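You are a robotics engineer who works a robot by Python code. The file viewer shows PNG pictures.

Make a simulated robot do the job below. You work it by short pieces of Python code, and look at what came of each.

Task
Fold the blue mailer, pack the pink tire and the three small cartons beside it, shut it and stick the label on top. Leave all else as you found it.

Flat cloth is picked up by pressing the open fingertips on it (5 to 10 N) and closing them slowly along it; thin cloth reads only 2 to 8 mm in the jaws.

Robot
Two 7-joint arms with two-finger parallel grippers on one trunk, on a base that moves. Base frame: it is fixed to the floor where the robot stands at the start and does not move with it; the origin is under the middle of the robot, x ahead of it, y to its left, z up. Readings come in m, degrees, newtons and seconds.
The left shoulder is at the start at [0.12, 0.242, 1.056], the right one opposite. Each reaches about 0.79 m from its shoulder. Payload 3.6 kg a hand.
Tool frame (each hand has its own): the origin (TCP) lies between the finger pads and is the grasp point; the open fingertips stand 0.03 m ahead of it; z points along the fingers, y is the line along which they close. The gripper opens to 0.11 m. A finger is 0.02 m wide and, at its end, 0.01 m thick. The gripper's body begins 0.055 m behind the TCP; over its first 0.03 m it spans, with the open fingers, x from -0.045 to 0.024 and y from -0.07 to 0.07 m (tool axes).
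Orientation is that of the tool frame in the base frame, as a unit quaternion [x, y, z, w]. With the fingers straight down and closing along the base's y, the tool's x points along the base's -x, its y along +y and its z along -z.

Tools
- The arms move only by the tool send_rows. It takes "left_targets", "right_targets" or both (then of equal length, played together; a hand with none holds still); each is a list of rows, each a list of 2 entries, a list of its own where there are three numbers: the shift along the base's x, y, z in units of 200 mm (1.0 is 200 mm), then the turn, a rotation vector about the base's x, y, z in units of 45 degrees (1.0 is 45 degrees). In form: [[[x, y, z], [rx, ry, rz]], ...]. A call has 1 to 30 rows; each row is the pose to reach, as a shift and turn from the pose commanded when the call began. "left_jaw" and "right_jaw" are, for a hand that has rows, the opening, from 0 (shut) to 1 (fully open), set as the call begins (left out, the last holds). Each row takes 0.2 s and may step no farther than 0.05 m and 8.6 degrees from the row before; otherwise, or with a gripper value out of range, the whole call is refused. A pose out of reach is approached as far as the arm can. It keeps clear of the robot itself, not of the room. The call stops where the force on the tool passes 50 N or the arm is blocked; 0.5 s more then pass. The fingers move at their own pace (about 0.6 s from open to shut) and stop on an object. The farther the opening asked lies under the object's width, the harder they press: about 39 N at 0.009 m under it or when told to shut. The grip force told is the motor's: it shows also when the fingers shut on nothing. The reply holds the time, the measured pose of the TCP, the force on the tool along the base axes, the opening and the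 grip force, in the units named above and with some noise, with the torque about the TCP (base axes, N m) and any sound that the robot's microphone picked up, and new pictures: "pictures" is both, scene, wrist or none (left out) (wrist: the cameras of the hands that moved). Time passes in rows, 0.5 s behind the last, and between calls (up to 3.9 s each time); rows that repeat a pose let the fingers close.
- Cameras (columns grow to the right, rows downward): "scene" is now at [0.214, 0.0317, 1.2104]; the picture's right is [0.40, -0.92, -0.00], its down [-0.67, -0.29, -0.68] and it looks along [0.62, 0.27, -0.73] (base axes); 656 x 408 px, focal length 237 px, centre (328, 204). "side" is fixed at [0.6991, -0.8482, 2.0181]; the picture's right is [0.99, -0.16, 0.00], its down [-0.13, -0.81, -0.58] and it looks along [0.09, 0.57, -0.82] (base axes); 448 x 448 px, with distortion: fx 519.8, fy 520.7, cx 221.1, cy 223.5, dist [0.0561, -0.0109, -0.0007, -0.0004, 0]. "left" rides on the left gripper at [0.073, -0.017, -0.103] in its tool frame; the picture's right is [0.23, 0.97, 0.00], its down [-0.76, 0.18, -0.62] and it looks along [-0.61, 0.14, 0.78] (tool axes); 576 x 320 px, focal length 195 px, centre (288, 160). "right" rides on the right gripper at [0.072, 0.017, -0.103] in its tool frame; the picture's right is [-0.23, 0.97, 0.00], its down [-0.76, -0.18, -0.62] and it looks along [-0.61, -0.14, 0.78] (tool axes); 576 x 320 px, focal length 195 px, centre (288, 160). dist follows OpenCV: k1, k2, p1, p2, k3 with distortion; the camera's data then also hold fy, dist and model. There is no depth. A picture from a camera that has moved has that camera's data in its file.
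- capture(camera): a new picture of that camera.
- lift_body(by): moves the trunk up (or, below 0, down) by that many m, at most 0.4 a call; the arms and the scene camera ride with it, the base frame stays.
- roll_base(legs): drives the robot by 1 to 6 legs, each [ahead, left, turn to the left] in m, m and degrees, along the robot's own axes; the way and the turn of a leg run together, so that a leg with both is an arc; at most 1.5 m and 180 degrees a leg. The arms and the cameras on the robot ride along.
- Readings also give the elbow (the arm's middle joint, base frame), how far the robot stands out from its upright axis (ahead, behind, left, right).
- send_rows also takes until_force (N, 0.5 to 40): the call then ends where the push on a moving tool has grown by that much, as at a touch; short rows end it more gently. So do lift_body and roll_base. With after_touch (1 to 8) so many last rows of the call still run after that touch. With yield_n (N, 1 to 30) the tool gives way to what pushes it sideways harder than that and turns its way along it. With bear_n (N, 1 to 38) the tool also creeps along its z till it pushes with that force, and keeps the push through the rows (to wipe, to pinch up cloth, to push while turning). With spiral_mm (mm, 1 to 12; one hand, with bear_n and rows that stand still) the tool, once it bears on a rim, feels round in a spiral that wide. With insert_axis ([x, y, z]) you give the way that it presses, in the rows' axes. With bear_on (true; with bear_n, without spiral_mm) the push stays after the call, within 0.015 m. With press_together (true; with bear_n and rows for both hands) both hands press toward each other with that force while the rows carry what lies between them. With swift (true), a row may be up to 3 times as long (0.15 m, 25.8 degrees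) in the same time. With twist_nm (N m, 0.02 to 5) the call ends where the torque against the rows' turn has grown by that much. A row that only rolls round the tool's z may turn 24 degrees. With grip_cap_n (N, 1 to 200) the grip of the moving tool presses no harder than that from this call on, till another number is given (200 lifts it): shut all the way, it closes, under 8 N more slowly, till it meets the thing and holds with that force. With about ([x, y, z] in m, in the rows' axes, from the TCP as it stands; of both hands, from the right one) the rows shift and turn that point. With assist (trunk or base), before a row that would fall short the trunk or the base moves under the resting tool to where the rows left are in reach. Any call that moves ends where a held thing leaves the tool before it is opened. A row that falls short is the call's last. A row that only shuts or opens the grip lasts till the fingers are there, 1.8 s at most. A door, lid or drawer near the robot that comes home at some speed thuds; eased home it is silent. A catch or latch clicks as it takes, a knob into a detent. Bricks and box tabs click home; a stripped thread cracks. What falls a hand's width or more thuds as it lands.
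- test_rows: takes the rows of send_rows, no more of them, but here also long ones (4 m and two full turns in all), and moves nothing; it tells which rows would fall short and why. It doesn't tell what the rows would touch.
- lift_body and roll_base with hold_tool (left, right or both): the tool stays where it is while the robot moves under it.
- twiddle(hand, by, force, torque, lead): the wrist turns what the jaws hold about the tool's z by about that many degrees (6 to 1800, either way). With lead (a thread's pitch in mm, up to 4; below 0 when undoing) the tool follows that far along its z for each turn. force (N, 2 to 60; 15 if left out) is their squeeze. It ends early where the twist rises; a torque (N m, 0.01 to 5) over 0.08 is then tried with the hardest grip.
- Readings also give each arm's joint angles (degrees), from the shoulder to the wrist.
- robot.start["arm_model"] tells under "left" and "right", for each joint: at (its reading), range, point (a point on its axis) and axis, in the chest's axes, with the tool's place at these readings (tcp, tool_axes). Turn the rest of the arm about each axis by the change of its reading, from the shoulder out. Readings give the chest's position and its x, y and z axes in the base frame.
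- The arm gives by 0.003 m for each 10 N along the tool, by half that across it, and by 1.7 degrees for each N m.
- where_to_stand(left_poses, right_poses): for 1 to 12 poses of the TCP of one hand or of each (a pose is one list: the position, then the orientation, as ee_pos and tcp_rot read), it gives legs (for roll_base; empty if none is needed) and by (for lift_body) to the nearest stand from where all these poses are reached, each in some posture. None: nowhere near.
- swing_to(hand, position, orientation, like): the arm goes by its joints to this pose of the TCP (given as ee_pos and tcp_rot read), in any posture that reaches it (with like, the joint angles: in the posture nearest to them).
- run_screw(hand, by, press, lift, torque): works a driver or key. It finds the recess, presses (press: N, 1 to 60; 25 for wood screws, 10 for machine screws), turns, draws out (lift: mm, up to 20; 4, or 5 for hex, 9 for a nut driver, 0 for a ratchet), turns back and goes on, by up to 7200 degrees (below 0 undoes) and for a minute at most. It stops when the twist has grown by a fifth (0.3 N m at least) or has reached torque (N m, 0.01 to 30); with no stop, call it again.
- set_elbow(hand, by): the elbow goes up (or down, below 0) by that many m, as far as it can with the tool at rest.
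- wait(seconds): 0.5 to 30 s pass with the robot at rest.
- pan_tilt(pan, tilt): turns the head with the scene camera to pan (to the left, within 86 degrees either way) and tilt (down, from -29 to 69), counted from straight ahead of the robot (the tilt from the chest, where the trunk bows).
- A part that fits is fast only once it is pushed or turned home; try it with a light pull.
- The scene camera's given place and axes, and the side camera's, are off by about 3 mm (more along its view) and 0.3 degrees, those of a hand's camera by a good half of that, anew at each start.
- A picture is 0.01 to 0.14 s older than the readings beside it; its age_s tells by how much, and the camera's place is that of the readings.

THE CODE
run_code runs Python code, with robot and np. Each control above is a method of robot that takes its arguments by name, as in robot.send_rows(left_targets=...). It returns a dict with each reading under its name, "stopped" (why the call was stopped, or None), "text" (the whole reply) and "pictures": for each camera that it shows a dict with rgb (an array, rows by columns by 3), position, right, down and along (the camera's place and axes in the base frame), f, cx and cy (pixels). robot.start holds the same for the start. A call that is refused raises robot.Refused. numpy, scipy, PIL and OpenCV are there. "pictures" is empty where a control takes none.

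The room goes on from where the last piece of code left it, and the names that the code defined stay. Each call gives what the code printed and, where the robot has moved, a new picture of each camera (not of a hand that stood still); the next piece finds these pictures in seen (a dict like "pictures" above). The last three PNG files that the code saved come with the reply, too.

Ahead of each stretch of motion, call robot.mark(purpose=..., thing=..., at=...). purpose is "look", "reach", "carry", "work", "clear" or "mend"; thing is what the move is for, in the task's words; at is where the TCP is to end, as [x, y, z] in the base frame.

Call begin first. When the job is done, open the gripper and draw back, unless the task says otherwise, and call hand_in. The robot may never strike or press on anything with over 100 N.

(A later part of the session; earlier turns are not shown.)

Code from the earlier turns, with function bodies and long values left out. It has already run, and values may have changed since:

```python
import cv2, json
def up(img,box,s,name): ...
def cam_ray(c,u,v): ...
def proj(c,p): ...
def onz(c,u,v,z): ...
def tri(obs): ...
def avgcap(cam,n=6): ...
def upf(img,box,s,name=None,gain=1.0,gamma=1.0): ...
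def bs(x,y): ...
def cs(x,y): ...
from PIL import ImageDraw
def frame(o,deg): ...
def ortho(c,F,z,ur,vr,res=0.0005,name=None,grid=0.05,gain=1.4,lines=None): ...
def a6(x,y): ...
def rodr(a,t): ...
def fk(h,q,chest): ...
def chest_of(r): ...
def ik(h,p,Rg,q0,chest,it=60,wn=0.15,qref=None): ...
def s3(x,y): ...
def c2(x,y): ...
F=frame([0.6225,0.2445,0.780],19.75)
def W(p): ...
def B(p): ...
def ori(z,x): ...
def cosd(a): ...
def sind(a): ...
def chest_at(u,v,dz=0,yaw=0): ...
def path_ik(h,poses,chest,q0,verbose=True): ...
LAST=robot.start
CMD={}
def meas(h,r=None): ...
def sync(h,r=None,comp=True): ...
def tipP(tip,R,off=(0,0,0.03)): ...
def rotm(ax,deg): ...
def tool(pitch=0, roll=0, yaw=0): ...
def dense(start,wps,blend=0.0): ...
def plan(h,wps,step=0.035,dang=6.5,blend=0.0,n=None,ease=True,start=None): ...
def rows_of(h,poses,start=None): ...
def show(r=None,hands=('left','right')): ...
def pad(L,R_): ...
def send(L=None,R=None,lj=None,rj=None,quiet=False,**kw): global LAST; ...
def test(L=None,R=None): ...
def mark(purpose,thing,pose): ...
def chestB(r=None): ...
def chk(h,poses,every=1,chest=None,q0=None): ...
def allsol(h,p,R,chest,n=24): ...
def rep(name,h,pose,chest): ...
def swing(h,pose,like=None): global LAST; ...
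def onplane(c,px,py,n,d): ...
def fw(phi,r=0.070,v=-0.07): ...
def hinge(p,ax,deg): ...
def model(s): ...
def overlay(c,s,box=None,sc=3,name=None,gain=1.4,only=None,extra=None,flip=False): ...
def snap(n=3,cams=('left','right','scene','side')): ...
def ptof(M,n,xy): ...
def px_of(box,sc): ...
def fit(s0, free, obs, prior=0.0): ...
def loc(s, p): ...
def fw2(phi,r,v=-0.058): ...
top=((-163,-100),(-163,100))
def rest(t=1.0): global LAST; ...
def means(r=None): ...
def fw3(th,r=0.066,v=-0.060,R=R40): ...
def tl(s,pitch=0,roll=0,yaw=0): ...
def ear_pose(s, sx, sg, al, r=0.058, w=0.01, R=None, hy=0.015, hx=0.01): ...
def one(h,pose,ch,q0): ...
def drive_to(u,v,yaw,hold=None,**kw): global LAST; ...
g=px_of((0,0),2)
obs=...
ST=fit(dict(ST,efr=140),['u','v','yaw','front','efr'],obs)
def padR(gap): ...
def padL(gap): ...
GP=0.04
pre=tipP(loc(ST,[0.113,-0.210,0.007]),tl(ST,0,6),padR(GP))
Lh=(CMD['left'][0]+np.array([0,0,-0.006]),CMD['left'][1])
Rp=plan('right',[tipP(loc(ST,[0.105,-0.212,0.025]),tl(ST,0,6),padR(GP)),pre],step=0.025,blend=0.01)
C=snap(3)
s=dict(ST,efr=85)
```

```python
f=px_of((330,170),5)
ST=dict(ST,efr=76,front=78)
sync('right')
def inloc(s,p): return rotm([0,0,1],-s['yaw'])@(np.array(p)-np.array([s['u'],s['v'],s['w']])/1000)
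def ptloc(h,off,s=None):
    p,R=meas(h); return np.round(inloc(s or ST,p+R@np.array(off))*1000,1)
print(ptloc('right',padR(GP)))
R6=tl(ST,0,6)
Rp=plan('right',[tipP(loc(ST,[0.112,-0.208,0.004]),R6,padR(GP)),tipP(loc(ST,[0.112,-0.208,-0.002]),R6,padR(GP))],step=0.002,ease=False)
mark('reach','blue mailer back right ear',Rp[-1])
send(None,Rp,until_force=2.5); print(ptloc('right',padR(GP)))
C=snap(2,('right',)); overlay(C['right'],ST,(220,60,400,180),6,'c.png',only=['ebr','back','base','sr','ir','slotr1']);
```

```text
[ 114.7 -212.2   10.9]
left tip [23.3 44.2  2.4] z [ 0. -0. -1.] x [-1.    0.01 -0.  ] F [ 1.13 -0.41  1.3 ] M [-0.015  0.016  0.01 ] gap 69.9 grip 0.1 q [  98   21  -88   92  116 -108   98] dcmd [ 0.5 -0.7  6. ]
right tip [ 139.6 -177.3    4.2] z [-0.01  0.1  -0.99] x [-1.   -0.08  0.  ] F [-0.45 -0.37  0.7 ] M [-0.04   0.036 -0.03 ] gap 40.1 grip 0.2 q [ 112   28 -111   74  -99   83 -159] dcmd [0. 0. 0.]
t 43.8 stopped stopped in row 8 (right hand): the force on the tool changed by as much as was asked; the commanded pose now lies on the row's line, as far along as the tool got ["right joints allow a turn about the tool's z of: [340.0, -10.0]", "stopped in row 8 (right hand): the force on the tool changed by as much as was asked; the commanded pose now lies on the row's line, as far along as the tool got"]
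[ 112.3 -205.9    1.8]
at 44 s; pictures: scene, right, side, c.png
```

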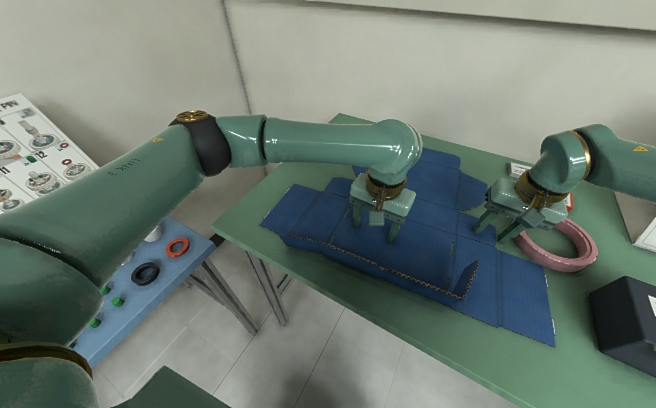

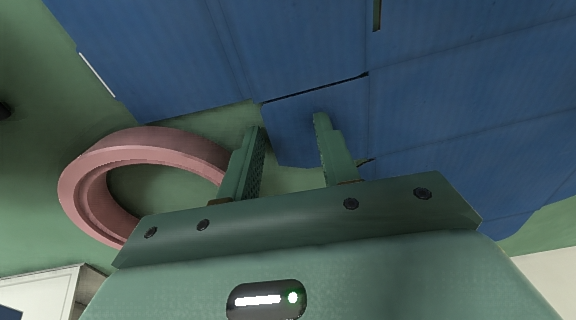

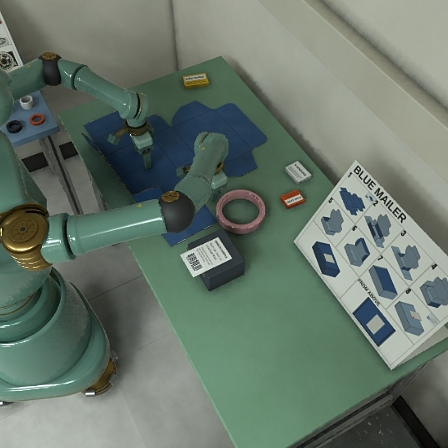

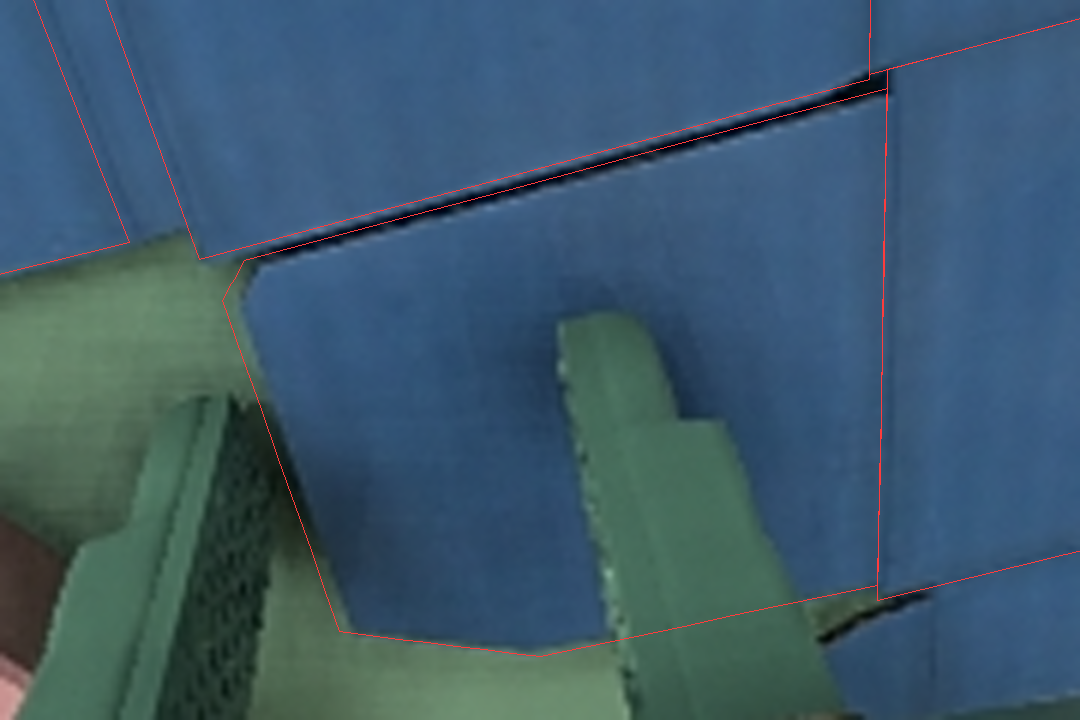

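```python
sync('left',comp=False); sync('right',comp=False)
p,R=CMD['right']; e0=inloc(ST,p+R@np.array(padR(GP)))
HG=e0+np.array([0,0.0037+0.079,0.0005])
def ebr(al,r,ro): return tipP(loc(ST,HG+np.array([0,-r*cosd(al),r*sind(al)])),tl(ST,0,ro),padR(GP))
Lh=(CMD['left'][0]+np.array([0,0,-0.0065]),CMD['left'][1])
Rp=[CMD['right'],ebr(-0.4,0.080,6),ebr(-0.5,0.078,6),ebr(-0.5,0.077,6),ebr(-0.4,0.0768,6),ebr(1,0.0766,6),ebr(3,0.0764,7),ebr(6,0.076,9),ebr(10,0.0758,12),ebr(15,0.0755,15),ebr(21,0.075,19),ebr(28,0.074,22),ebr(35,0.0725,23)]
mark('work','blue mailer back right ear',Rp[-1])
send([Lh],Rp)
```

```text
left tip [23.3 44.2  2.3] z [ 0. -0. -1.] x [-1.    0.01 -0.  ] F [-1.47  2.12 13.4 ] M [0.052 0.056 0.05 ] gap 70.0 grip 0.1 q [  98   21  -88   92  116 -108   97] dcmd [0.  0.  6.4]
right tip [ 135.5 -155.4   50. ] z [-0.03  0.39 -0.92] x [-1.   -0.08 -0.  ] F [-0.39 -0.5  -0.2 ] M [ 0.015 -0.016 -0.02 ] gap 40.1 grip 0.1 q [ 110   36 -101   77  -90   79 -164] dcmd [-2.4  0.1 -2.1]
t 46.9 stopped None ["left joints allow a turn about the tool's z of: [290.0, -110.0]", "right joints allow a turn about the tool's z of: [330.0, 0.0]"]
at 47 s; pictures: scene, right, side
```

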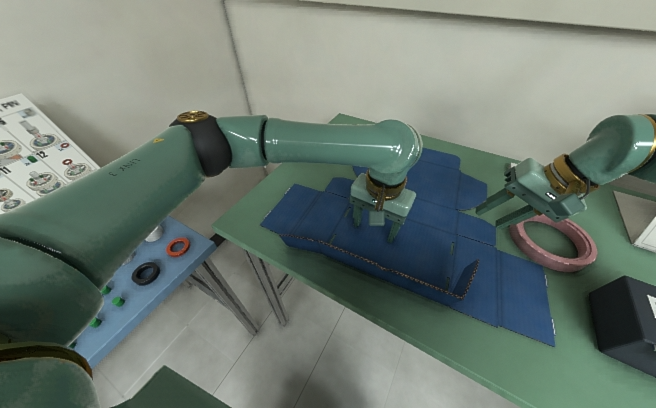

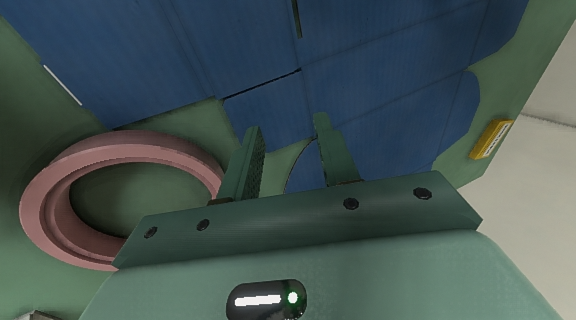

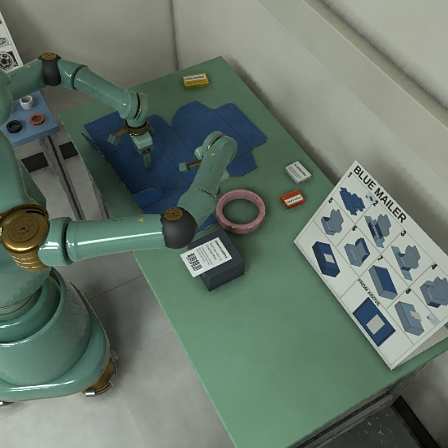

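```python
C=snap(3)
overlay(C['right'],ST,(180,20,400,200),5,'c.png',only=['ebr','back','base','sr','ir','slotr1']); overlay(C['left'],ST,None,2,'b.png',only=['ebr','sr','base','slotl0','slotr1','slotl1','il']);
print(ptloc('right',padR(GP)))
```

```text
[ 110.1 -182.2   41.9]
at 47 s; pictures: c.png, b.png
```

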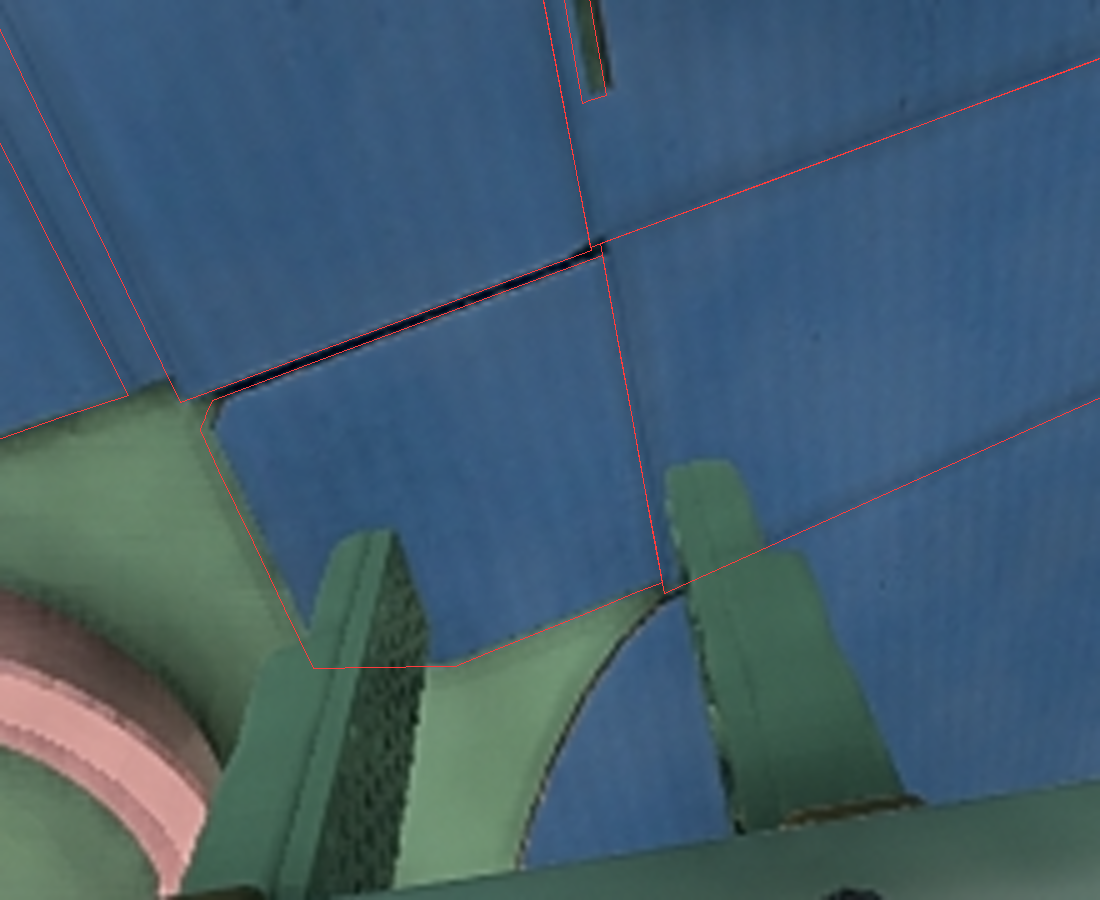

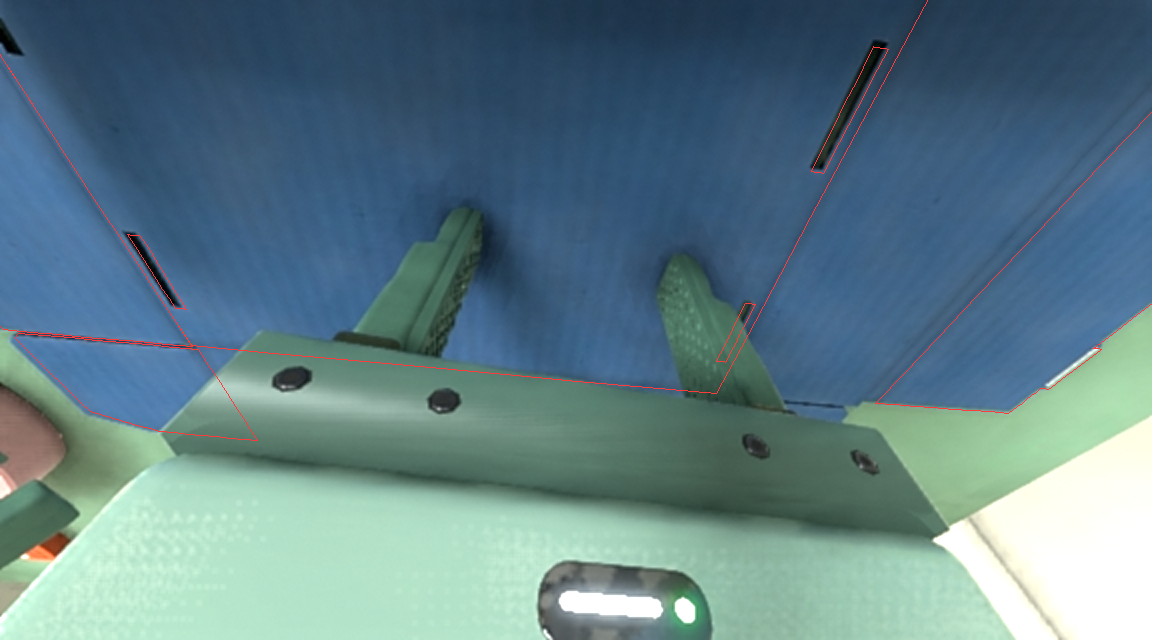

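```python
sync('right')
R5=tl(ST,0,5)
Rp=plan('right',[tipP(loc(ST,[0.113,-0.206,0.022]),tl(ST,0,10),padR(GP)),tipP(loc(ST,[0.113,-0.208,0.010]),R5,padR(GP)),tipP(loc(ST,[0.113,-0.2075,0.002]),R5,padR(GP))],step=0.012,blend=0.004)
mark('mend','blue mailer back right ear',Rp[-1])
send(None,Rp); print(ptloc('right',padR(GP)))
vdir=rotm([0,0,1],ST['yaw'])@np.array([0,1.,0])
p,R=CMD['right']
Rp=[(p,R)]*3+[(p+vdir*d,R) for d in (0.002,0.004,0.006,0.008,0.008,0.008,0.008)]
send(None,Rp,bear_n=2); print(ptloc('right',padR(GP))); means()
C=snap(2,('right',)); overlay(C['right'],ST,(220,60,400,180),6,'c.png',only=['ebr','back','base','sr','ir','slotr1']);
```

```text
left tip [23.3 44.2  2.3] z [ 0. -0. -1.] x [-1.    0.01 -0.  ] F [-1.89  3.02 14.9 ] M [0.043 0.091 0.05 ] gap 70.0 grip 0.0 q [  98   21  -88   92  116 -108   97] dcmd [0.  0.  6.4]
right tip [ 143.5 -180.4    4.9] z [-0.01  0.09 -1.  ] x [-1.   -0.09  0.  ] F [-0.01 -0.32 -0.8 ] M [-0.003  0.022  0.01 ] gap 40.1 grip 0.1 q [ 112   28 -111   73 -100   84 -161] dcmd [ 3.2 -1.5  0.9]
t 48.3 stopped None ["right joints allow a turn about the tool's z of: [340.0, -10.0]"]
[ 116.  -209.3    2.9]
left tip [23.3 44.2  2.3] z [ 0. -0. -1.] x [-1.    0.01 -0.  ] F [-1.92  3.24 14.3 ] M [0.005 0.073 0.02 ] gap 70.0 grip 0.1 q [  97   21  -88   92  116 -108   97] dcmd [0.  0.  6.4]
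right tip [ 143.9 -172.     2.9] z [-0.01  0.08 -1.  ] x [-1.   -0.08  0.  ] F [-1.16 -3.52  1.6 ] M [-0.164  0.016 -0.08 ] gap 40.2 grip 1.3 q [ 112   26 -111   72 -100   84 -160] dcmd [-0.2 -0.5  0.5]
t 50.5 stopped None ["right joints allow a turn about the tool's z of: [340.0, -10.0]"]
[ 117. -201.    1.]
{'left_mean force': array([-1.98,  2.51, 14.51]), 'right_mean force': array([ 0.14, -2.81,  1.94])}
at 51 s; pictures: scene, right, side, c.png
```

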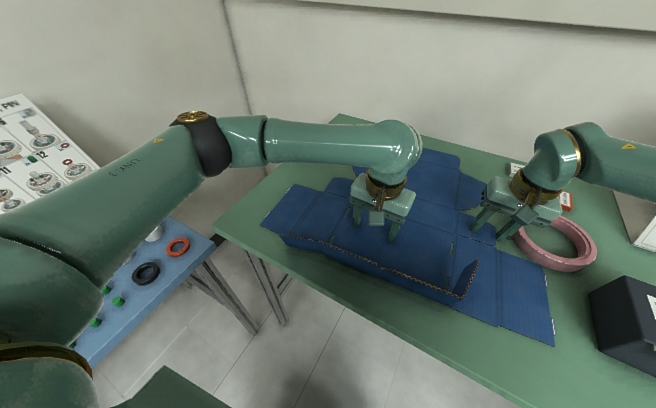

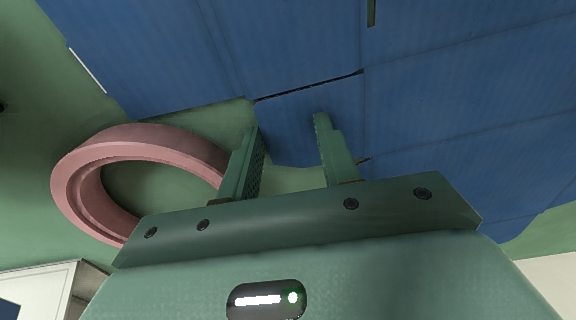

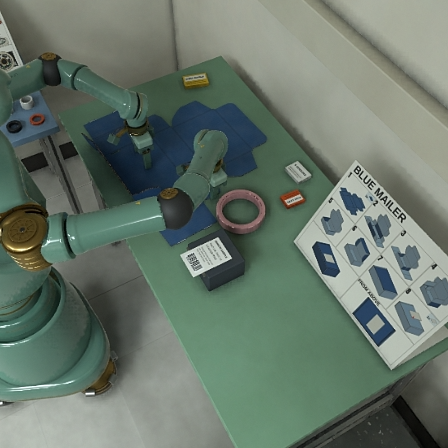

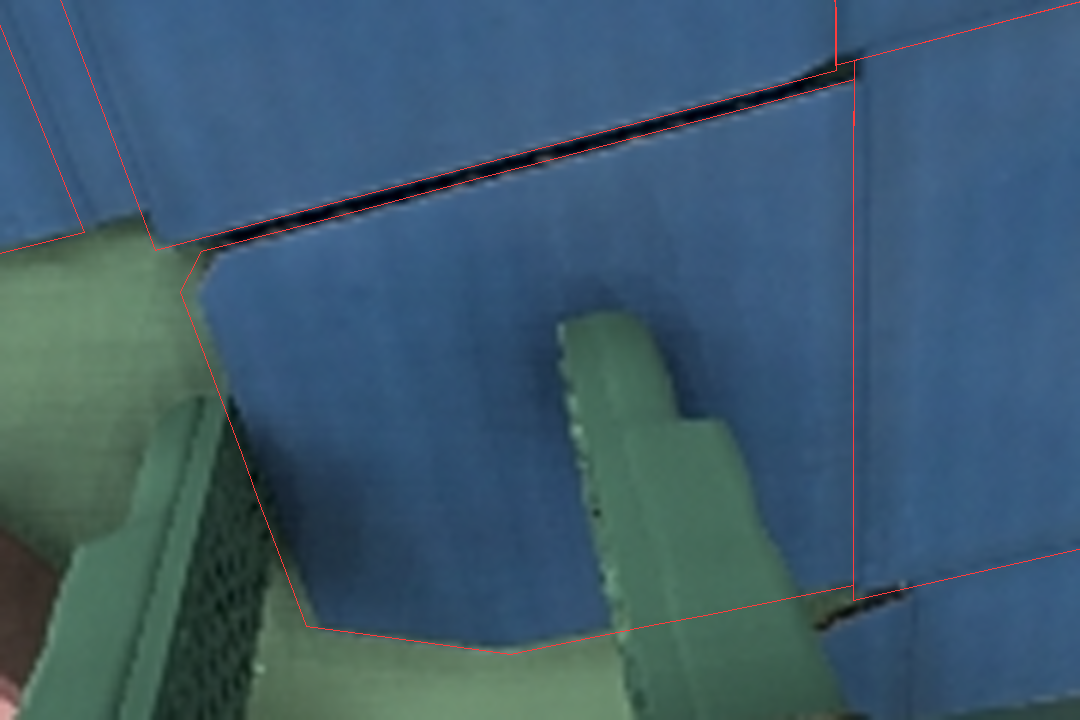

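```python
sync('right',comp=False)
p,R=CMD['right']; e0=inloc(ST,p+R@np.array(padR(GP)))
HG=e0+np.array([0,0.079,0.0005])
Rp=[ebr(-0.4,0.0775,5),ebr(-0.4,0.076,5),ebr(0,0.0755,5),ebr(1.5,0.0753,5),ebr(3.5,0.075,5.5),ebr(6,0.075,6),ebr(9,0.075,7),ebr(9,0.075,7),ebr(9,0.075,7)]
mark('work','blue mailer back right ear',Rp[-1])
send(None,Rp); print(ptloc('right',padR(GP))); means()
C=snap(2,('right',)); overlay(C['right'],ST,(220,60,400,180),6,'c.png',only=['ebr','back','base','sr','ir','slotr1']);
```

```text
left tip [23.5 44.3  2.3] z [ 0. -0. -1.] x [-1.    0.01 -0.  ] F [-3.56  3.4  14.6 ] M [0.002 0.095 0.06 ] gap 70.0 grip 0.0 q [  97   21  -88   92  116 -108   97] dcmd [0.1 0.1 6.4]
right tip [ 142.4 -171.2   14.2] z [-0.01  0.12 -0.99] x [-1.   -0.09 -0.01] F [ 0.54 -7.95  0.3 ] M [-0.277 -0.06  -0.01 ] gap 41.0 grip 3.7 q [ 112   28 -110   73  -99   84 -160] dcmd [-1.2 -3.9 -1.7]
t 52.4 stopped None ["right joints allow a turn about the tool's z of: [340.0, -10.0]"]
[ 115.8 -200.    11.6]
{'left_mean force': array([-2.57,  3.62, 15.  ]), 'right_mean force': array([ 1.73, -8.14,  0.76])}
at 52 s; pictures: scene, right, side, c.png
```

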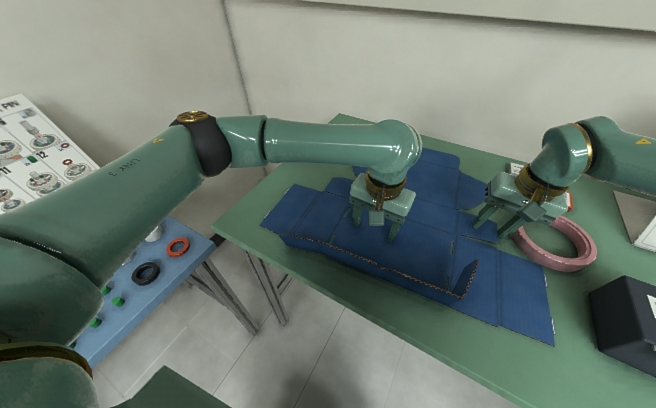

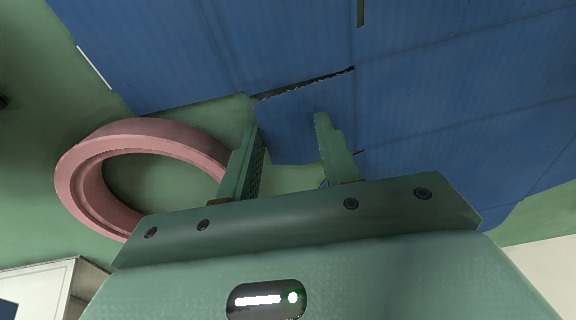

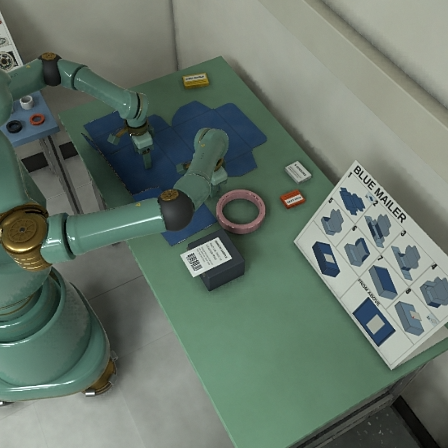

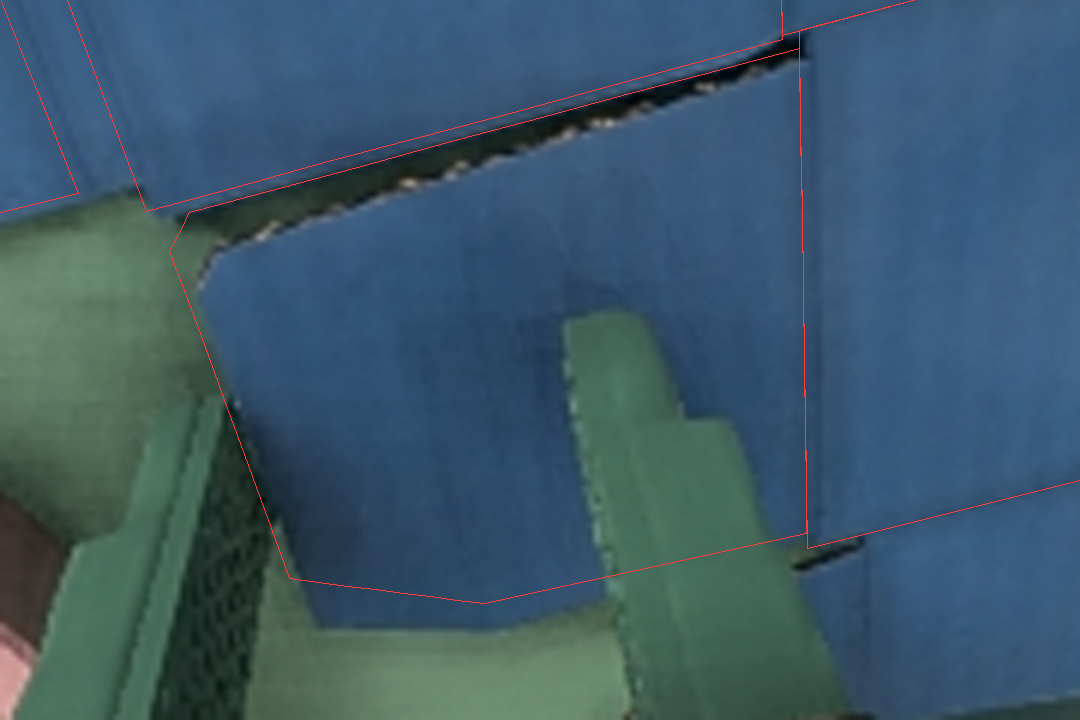

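```python
rr=lambda a: np.interp(a,[9,30,50,70,90],[0.075,0.0745,0.071,0.066,0.064])
ro=lambda a: np.interp(a,[9,35],[7,18])
Rp=plan('right',[ebr(a,rr(a),ro(a)) for a in range(12,151,3)],step=0.013,dang=4)
Rp+=[Rp[-1]]*2
Rp+=plan('right',[ebr(a,0.064,np.interp(a,[75,140],[8,18])) for a in range(145,71,-6)],step=0.016,start=Rp[-1])
print(len(Rp))
mark('work','blue mailer back right ear',Rp[-1])
send(None,Rp)
C=snap(2)
s=dict(ST,ebr=80)
overlay(C['right'],s,None,2,'c.png',only=['ebr','back','base','sr','ir','slotr1','efr']); overlay(C['left'],s,None,2,'b.png',only=['ebr','sr','base','slotl0','slotr1','slotl1','il']);
```

```text
24
left tip [23.5 44.3  2.3] z [ 0. -0. -1.] x [-1.    0.01 -0.  ] F [-0.73  1.22 14.  ] M [0.088 0.096 0.05 ] gap 70.0 grip 0.2 q [  98   21  -88   92  116 -108   97] dcmd [0.1 0.1 6.4]
right tip [ 135.3 -112.3   65.4] z [-0.    0.15 -0.99] x [-1.   -0.09 -0.01] F [0.4  0.81 0.6 ] M [-0.028  0.01  -0.01 ] gap 40.0 grip 0.1 q [ 116   21 -107   71  -97   88 -158] dcmd [-3.8 -0.5 -0.4]
t 57.5 stopped None ["right joints allow a turn about the tool's z of: [330.0, -10.0]"]
at 58 s; pictures: scene, right, side, c.png, b.png
```

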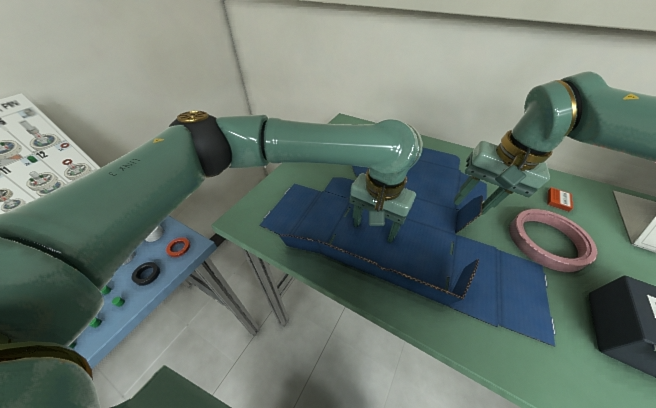

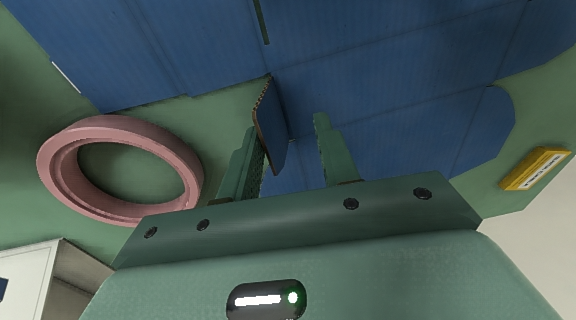

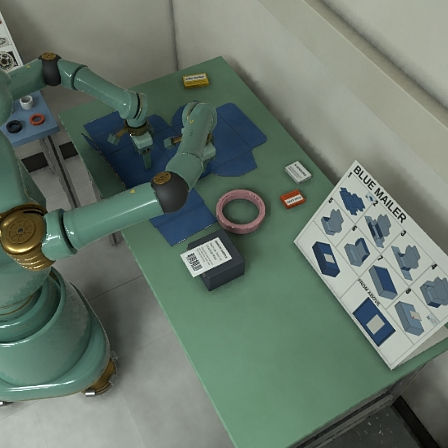

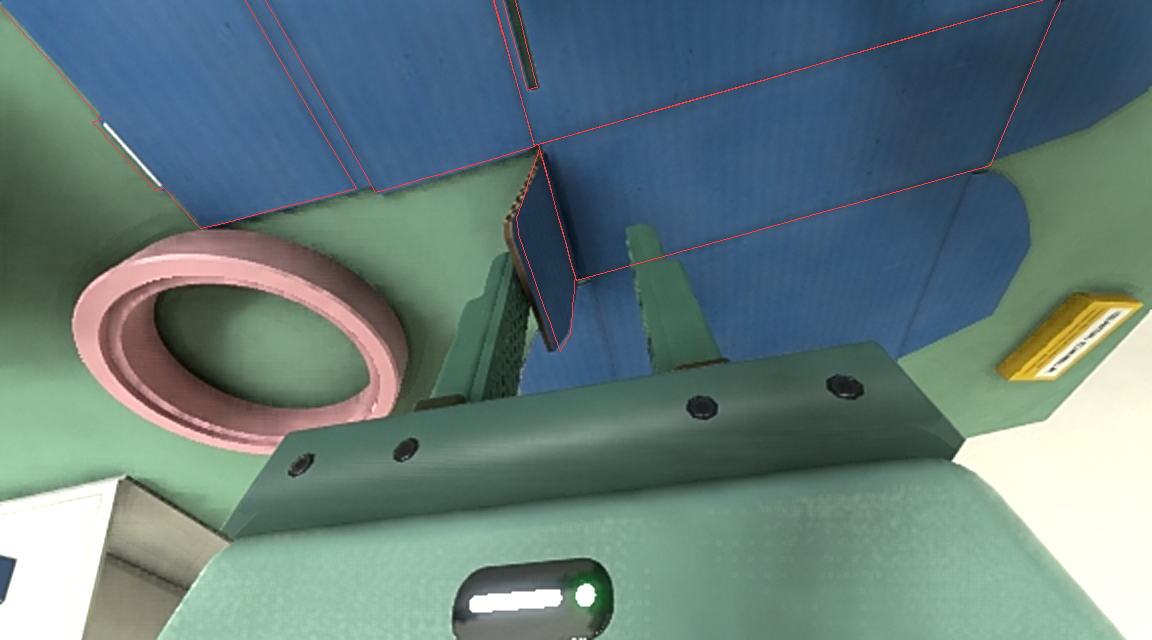

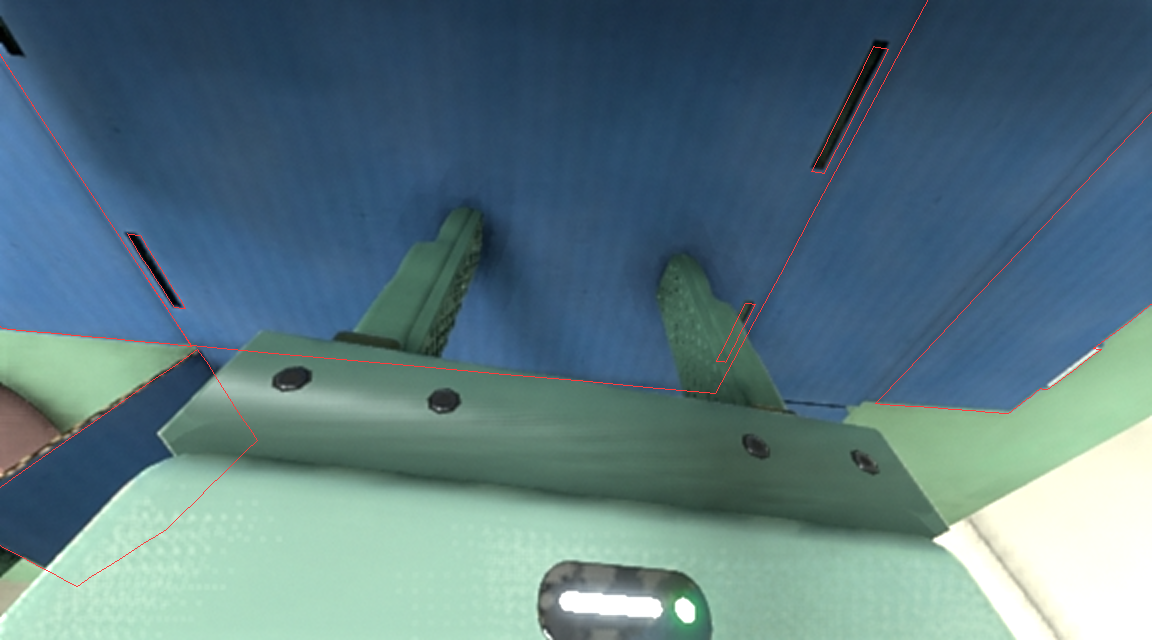

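```python
ST=dict(ST,ebr=78)
def isect(p,a,q,b):
    t=np.linalg.lstsq(np.stack([a,-b],1),q-p,rcond=None)[0]; return (p+t[0]*a+q+t[1]*b)/2
def boxpts(lo,hi,d=0.008):
    ax=[np.linspace(l,h_,max(2,int(np.ceil((h_-l)/d))+1)) for l,h_ in zip(lo,hi)]
    X=np.stack(np.meshgrid(*ax,indexing='ij'),-1).reshape(-1,3)
    return X[(np.isclose(X,lo)|np.isclose(X,hi)).any(1)]
def hand_pts(h,gap):
    cy=-0.017 if h=='left' else 0.017
    parts={'body':boxpts([-0.045,-0.058,-0.118],[0.024,0.058,-0.055]),'cam':boxpts([0.055,cy-0.019,-0.128],[0.098,cy+0.019,-0.094])}
    fg=[]
    for s in (-1,1):
        for z0,z1,t in ((0.012,0.03,0.010),(-0.02,0.012,0.015),(-0.055,-0.02,0.019)):
            a,b=sorted([s*gap/2,s*(gap/2+t)]); fg.append(boxpts([-0.01,a,z0],[0.01,b,z1],0.004))
    parts['fing']=np.vstack(fg); return parts
def arm_sph(h,q,ch):
    x,R,P,A=fk(h,q,ch); I=isect(P[4],A[4],P[5],A[5]); S=[]
    for a,b,r0,r1 in ((P[1],P[3],0.06,0.055),(P[3],P[4],0.055,0.047),(P[4],I,0.04,0.038),(I,P[5],0.043,0.043),(P[5],x-0.12*R[:,2],0.04,0.04)):
        for t in np.linspace(0,1,8): S.append(np.r_[a+(b-a)*t,r0+(r1-r0)*t])
    return np.array(S)
def panel_dist(M,n,X):
    T=M['_T'][n]; Ti=np.linalg.inv(T); L=(X*1000)@Ti[:3,:3].T+Ti[:3,3]; poly=((M[n]*1000)@Ti[:3,:3].T+Ti[:3,3])[:,:2]
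    d=np.full(len(X),1e9); ins=np.zeros(len(X),bool)
    for i in range(len(poly)):
        a,b=poly[i],poly[(i+1)%len(poly)]; t=np.clip((L[:,:2]-a)@(b-a)/((b-a)@(b-a)),0,1)
        d=np.minimum(d,np.linalg.norm(L[:,:2]-a-t[:,None]*(b-a),axis=1))
        ins^=((a[1]>L[:,1])!=(b[1]>L[:,1]))&(L[:,0]<(b[0]-a[0])*(L[:,1]-a[1])/(b[1]-a[1]+1e-12)+a[0])
    d[ins]=0
    return np.hypot(d,L[:,2]-1.5)-1.5
def clear(h,pose,gap,s,q=None,ch=None,lim=15):
    ch=ch or chestB(); M=model(s); out={}
    if q is None: q=ik(h,pose[0],pose[1],LAST[h+'_joint angles'],ch)[0]
    S=arm_sph(h,q,ch); parts={k:v@pose[1].T+pose[0] for k,v in hand_pts(h,gap).items()}
    for n in M:
        if n=='_T' or n.startswith('slot'): continue
        for k,X in parts.items():
            d=panel_dist(M,n,X).min()
            if d<(lim if k!='fing' else 4): out[k+'-'+n]=round(d)
        d=(panel_dist(M,n,S[:,:3])-S[:,3]*1000).min()
        if d<lim+10: out['arm-'+n]=round(d)
    for k,X in parts.items():
        d=X[:,2].min()*1000
        if d<(lim if k!='fing' else 2): out[k+'-table']=round(d)
    return out
def draw_arm(c,name,sc=2,box=None):
    im=overlay(c,None,box,sc); d=ImageDraw.Draw(im); box=box or (0,0)
    for h in CMD:
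        for x in arm_sph(h,LAST[h+'_joint angles'],chestB())[8:]:
            p=W(x[:3]); z=(p-c['position'])@c['along']
            if z<0.1: continue
            u,v=(proj(c,p)[0]-box[:2]+0.5)*sc; r=x[3]*c['f']/z*sc; d.ellipse([u-r,v-r,u+r,v+r],outline=(255,0,0))
        p,R=meas(h)
        for k,X in hand_pts(h,LAST[h+'_finger_gap']).items():
            px=((proj(c,(X@R.T+p)@F[1].T+F[0])-box[:2]+0.5)*sc).astype(np.float32); hull=cv2.convexHull(px)[:,0]; d.polygon([tuple(x) for x in hull],outline=(255,255,0))
    im.save(name)
draw_arm(C['side'],'a.png',5,(20,40,270,270))
NEAR=(0.010,0,0.03)
def hook(th,rho=0.0735,n=0.044,v=-0.1325,pt=15):
    return tipP(loc(ST,[0.0845+rho*cosd(th)-n*sind(th),v,0.0015+rho*sind(th)+n*cosd(th)]),tl(ST,pt),NEAR)
chk('right',[hook(0,0.088)]+[hook(t) for t in (0,30,60,90)])
for t in (0,45,80,90): print(t,clear('right',hook(t),0,dict(ST,back=t)),clear('left',meas('left'),0.07,dict(ST,back=t),LAST['left_joint angles']))
```

```text
0 [ 197 -119   77] [ 115   16 -111   64 -109   80 -152] err 0.000 0.0 elb [-0.05 -0.33  0.32] wr [ 0.15 -0.12  0.26]
1 [ 183 -120   77] [ 116   18 -111   69 -110   80 -148] err 0.000 0.0 elb [-0.05 -0.34  0.32] wr [ 0.13 -0.12  0.26]
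2 [ 151 -123  108] [ 121   22 -111   81 -111   83 -143] err 0.000 0.0 elb [-0.06 -0.36  0.35] wr [ 0.1  -0.13  0.29]
3 [ 108 -126  119] [ 124   26 -110   93 -114   85 -136] err 0.000 0.0 elb [-0.07 -0.39  0.36] wr [ 0.06 -0.13  0.3 ]
4 [  66 -130  107] [ 124   29 -110  104 -117   85 -127] err 0.000 0.0 elb [-0.07 -0.4   0.36] wr [ 0.02 -0.13  0.29]
0 {'fing-ebr': -1} {'fing-base': -1}
45 {'fing-ebr': -1} {'fing-base': -1}
80 {'fing-ebr': -1} {'fing-base': -1}
90 {'body-lid': 11, 'fing-ebr': -1, 'body-dr': 11} {'fing-base': -1}
at 58 s; pictures: a.png
```

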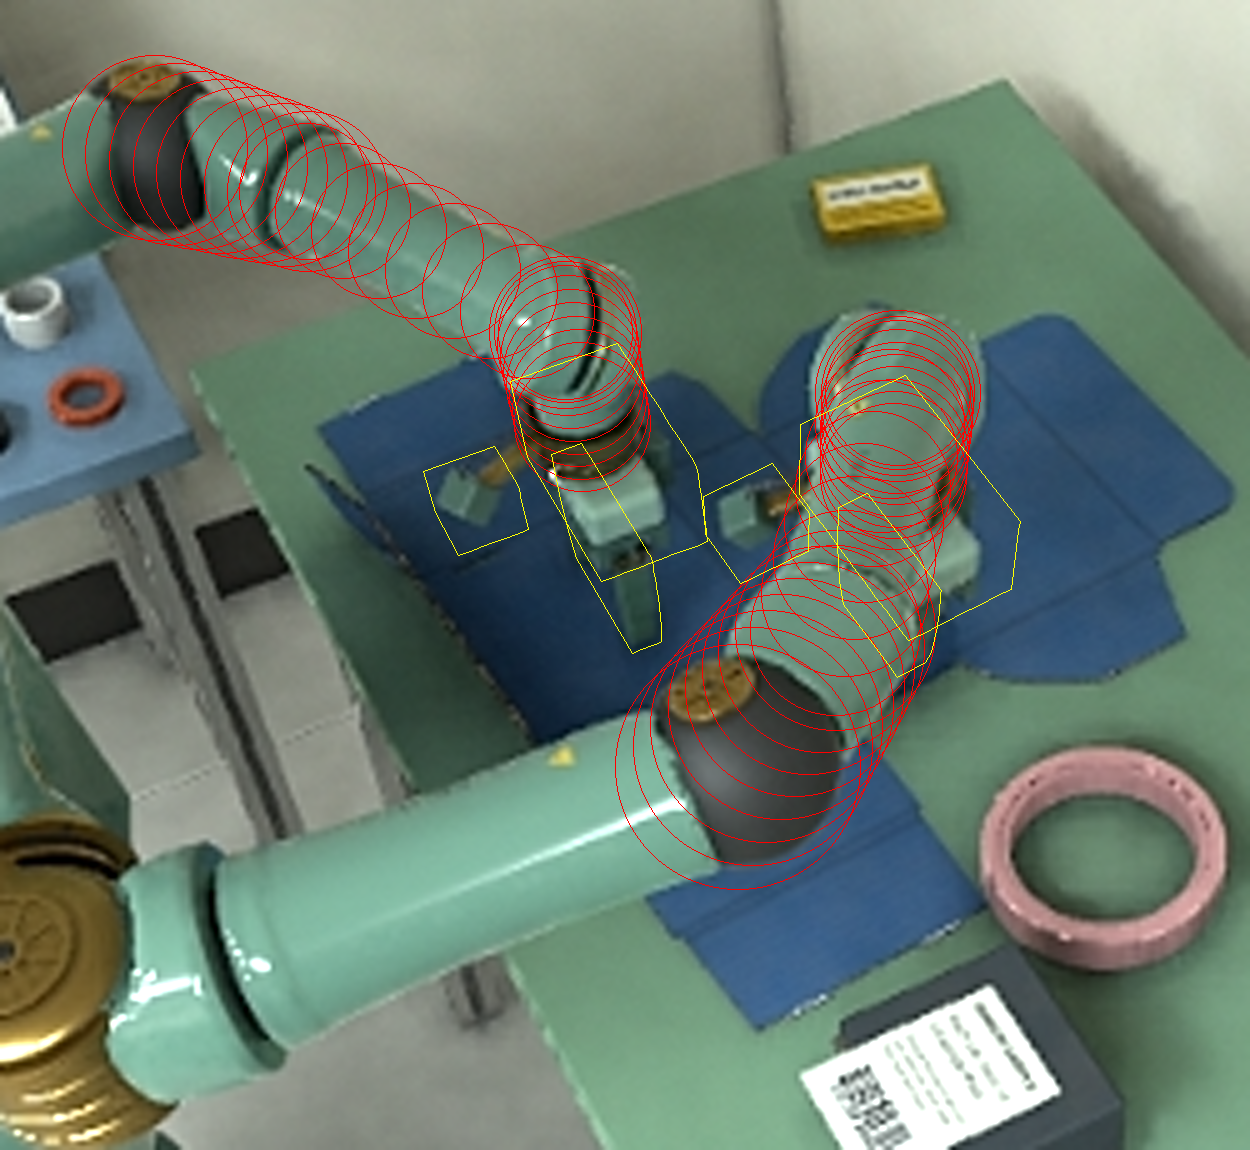

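```python
sync('right')
Rp=plan('right',[tipP(loc(ST,[0.178,-0.130,0.062]),tl(ST,13),NEAR)],step=0.025)
Lh=(CMD['left'][0]+np.array([0,0,-0.005]),CMD['left'][1])
mark('reach','blue mailer back wall (by its ear)',hook(0))
send([Lh],Rp,quiet=True); sync('right')
Rp=plan('right',[hook(0,0.088,0.048),hook(0,0.080,0.044),hook(0,0.074)],step=0.008,blend=0.004)
Rp+=plan('right',[hook(t,np.interp(t,[0,20],[0.073,0.072])) for t in range(2,42,3)],step=0.010,start=Rp[-1])
mark('work','blue mailer back wall',Rp[-1])
send(None,Rp+[Rp[-1]]*2,rj=0.0); means()
C=snap(2)
s=dict(ST,back=40)
overlay(C['right'],s,None,2,'c.png',only=['ebr','back','base','sr','ir','slotr1','efr','lid','dr']); overlay(C['side'],s,(60,60,290,270),4,'b.png');
```

```text
left tip [22.2 44.1  2.6] z [ 0.01 -0.   -1.  ] x [-1.    0.02 -0.01] F [-3.5   4.45 25.4 ] M [ 0.083  0.172 -0.12 ] gap 69.9 grip 0.2 q [  97   21  -88   92  116 -108   97] dcmd [-1.2 -0.1 11.7]
right tip [ 142.2 -125.8   85.4] z [ 0.26  0.02 -0.97] x [-0.96 -0.08 -0.26] F [ 0.28 -0.1   1.1 ] M [ 0.028 -0.01   0.03 ] gap 0.0 grip 30.2 q [ 123   24 -112   86 -110   82 -140] dcmd [-0.3 -2.4  0.6]
t 62.7 stopped None ["right joints allow a turn about the tool's z of: [340.0, -30.0]"]
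{'left_mean force': array([-3.29,  3.69, 25.62]), 'right_mean force': array([-0.5 ,  0.08,  0.59])}
at 63 s; pictures: scene, right, side, c.png, b.png
```

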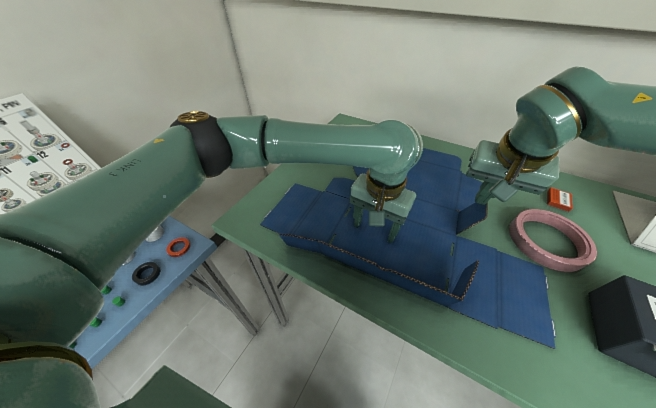

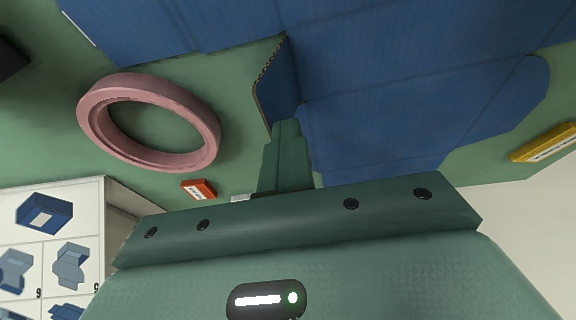

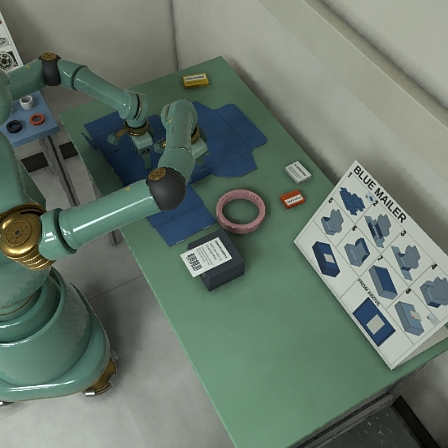

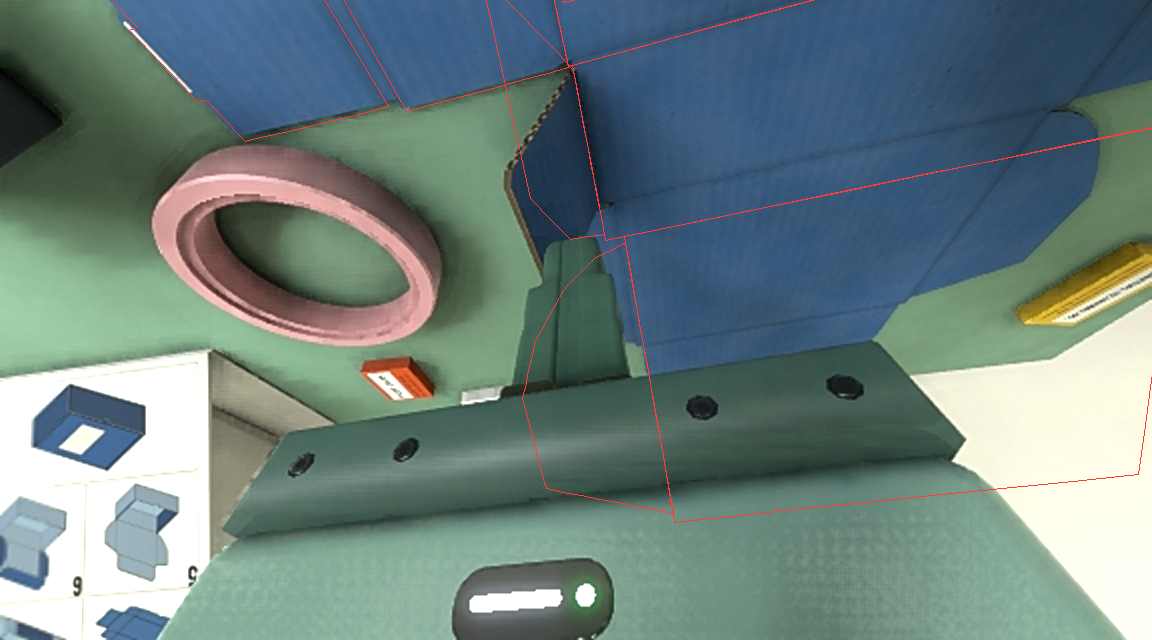

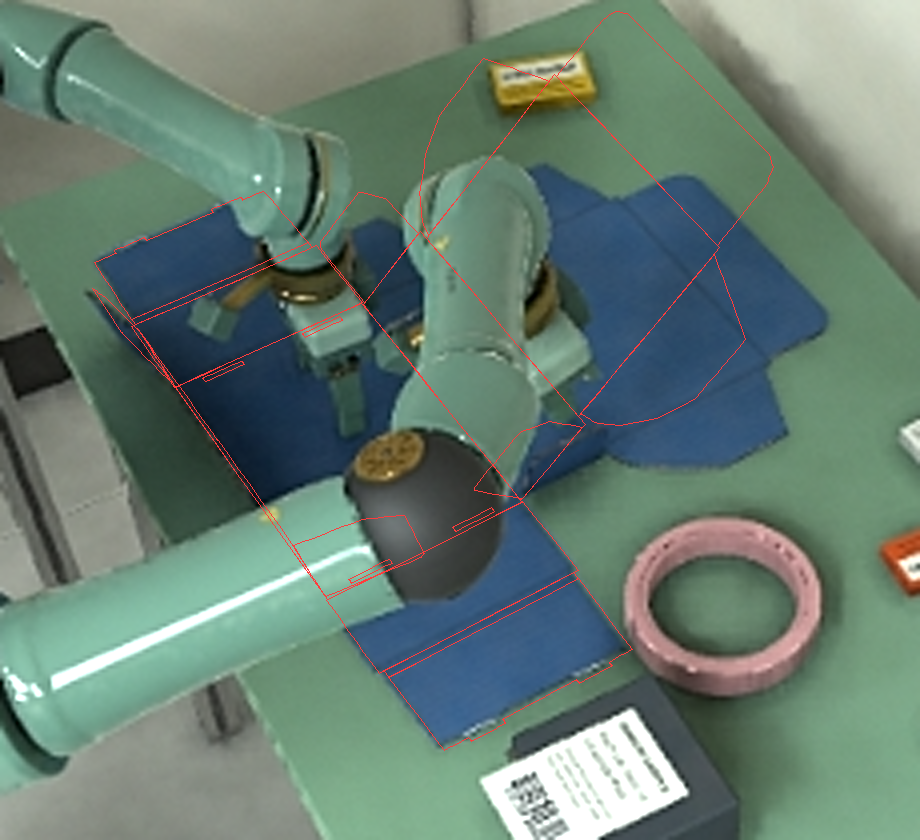

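```python
g=px_of((0,0),2)
obs=[(C['right'],g(243,139),'ir',10),(C['right'],g(572,68),'ebr',0),(C['right'],g(509,172),'ebr',1,2),(C['right'],g(525,230),'ebr',2,3),(C['right'],g(800,168),'back',2,3),(C['right'],g(1000,121),'back',2,3),(C['left'],g(877,46),'base',(-62,120.3,3))][:-1]
s=fit(dict(ST,ebr=72),['u','v','yaw','ebr'],obs,prior=0.2)
ST=s
sync('right')
def hook(th,rho,n,pt,al=None):
    al=ST['ebr'] if al is None else al
    return tipP(loc(ST,[0.0845+rho*cosd(th)-n*sind(th),-0.123-0.038*cosd(al),0.0015+rho*sind(th)+n*cosd(th)]),tl(ST,pt),NEAR)
chk('right',[hook(0,0.088,0.024,7)])
Rp=plan('right',[hook(0,0.075,0.088,12),hook(0,0.088,0.07,10),hook(0,0.087,0.026,7)],step=0.02,blend=0.008)
mark('mend','blue mailer back wall (by its ear)',Rp[-1])
send(None,Rp); print(ptloc('right',NEAR)); sync('right')
Rp=plan('right',[hook(0,0.076,0.024,7),hook(2,0.0725,0.024,7),hook(6,0.0715,0.024,7),hook(12,0.0705,0.024,8)],step=0.005)
mark('work','blue mailer back wall',Rp[-1])
send(None,Rp+[Rp[-1]]*2); means(); print(ptloc('right',NEAR))
C=snap(2)
s=dict(ST,back=12)
overlay(C['right'],s,None,2,'c.png',only=['ebr','back','base','sr','ir','slotr1','efr','lid','dr']); overlay(C['side'],s,(60,60,290,270),4,'b.png');
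```

```text
{'u': 12.9, 'v': -0.9, 'yaw': 4.3, 'ebr': 69.6} res [-0.4 -0.   0.4  0.7  0.1 -0.  -2.   0.1]
0 [ 201 -123   57] [ 111   11 -109   49 -104   88 -165] err 0.000 0.0 elb [-0.05 -0.3   0.29] wr [ 0.18 -0.13  0.25]
left tip [22.2 44.1  2.6] z [ 0.01 -0.   -1.  ] x [-1.    0.02 -0.01] F [-2.72  2.78 25.3 ] M [ 0.125  0.2   -0.12 ] gap 69.9 grip 0.1 q [  97   21  -88   92  116 -108   97] dcmd [-1.2 -0.1 11.7]
right tip [ 204.2 -120.5   28.9] z [ 0.13  0.01 -0.99] x [-0.99 -0.08 -0.13] F [-0.03  0.22 -0.4 ] M [ 0.032 -0.001 -0.01 ] gap 0.0 grip 30.1 q [ 112   10 -112   50 -101   86 -164] dcmd [-0.   2.7 -0.1]
t 64.8 stopped None ["right joints allow a turn about the tool's z of: [340.0, 0.0]"]
[ 171.9 -133.7   27.4]
left tip [22.2 44.1  2.6] z [ 0. -0. -1.] x [-1.    0.02 -0.  ] F [-4.87  3.02 25.6 ] M [ 0.127  0.177 -0.17 ] gap 69.9 grip 0.0 q [  97   21  -88   92  116 -108   97] dcmd [-1.1 -0.1 11.7]
right tip [ 183.  -126.6   42.6] z [ 0.14  0.01 -0.99] x [-0.99 -0.07 -0.14] F [4.44 0.53 0.4 ] M [ 0.012 -0.174  0.01 ] gap 0.0 grip 30.3 q [ 116   15 -112   62 -103   85 -157] dcmd [ 2.  -1.6  1.3]
t 66.8 stopped None ["right joints allow a turn about the tool's z of: [340.0, -10.0]"]
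{'left_mean force': array([-4.06,  3.6 , 25.67]), 'right_mean force': array([ 4.31,  0.79, -0.25])}
[ 150.2 -138.1   40.9]
at 67 s; pictures: scene, right, side, c.png, b.png
```

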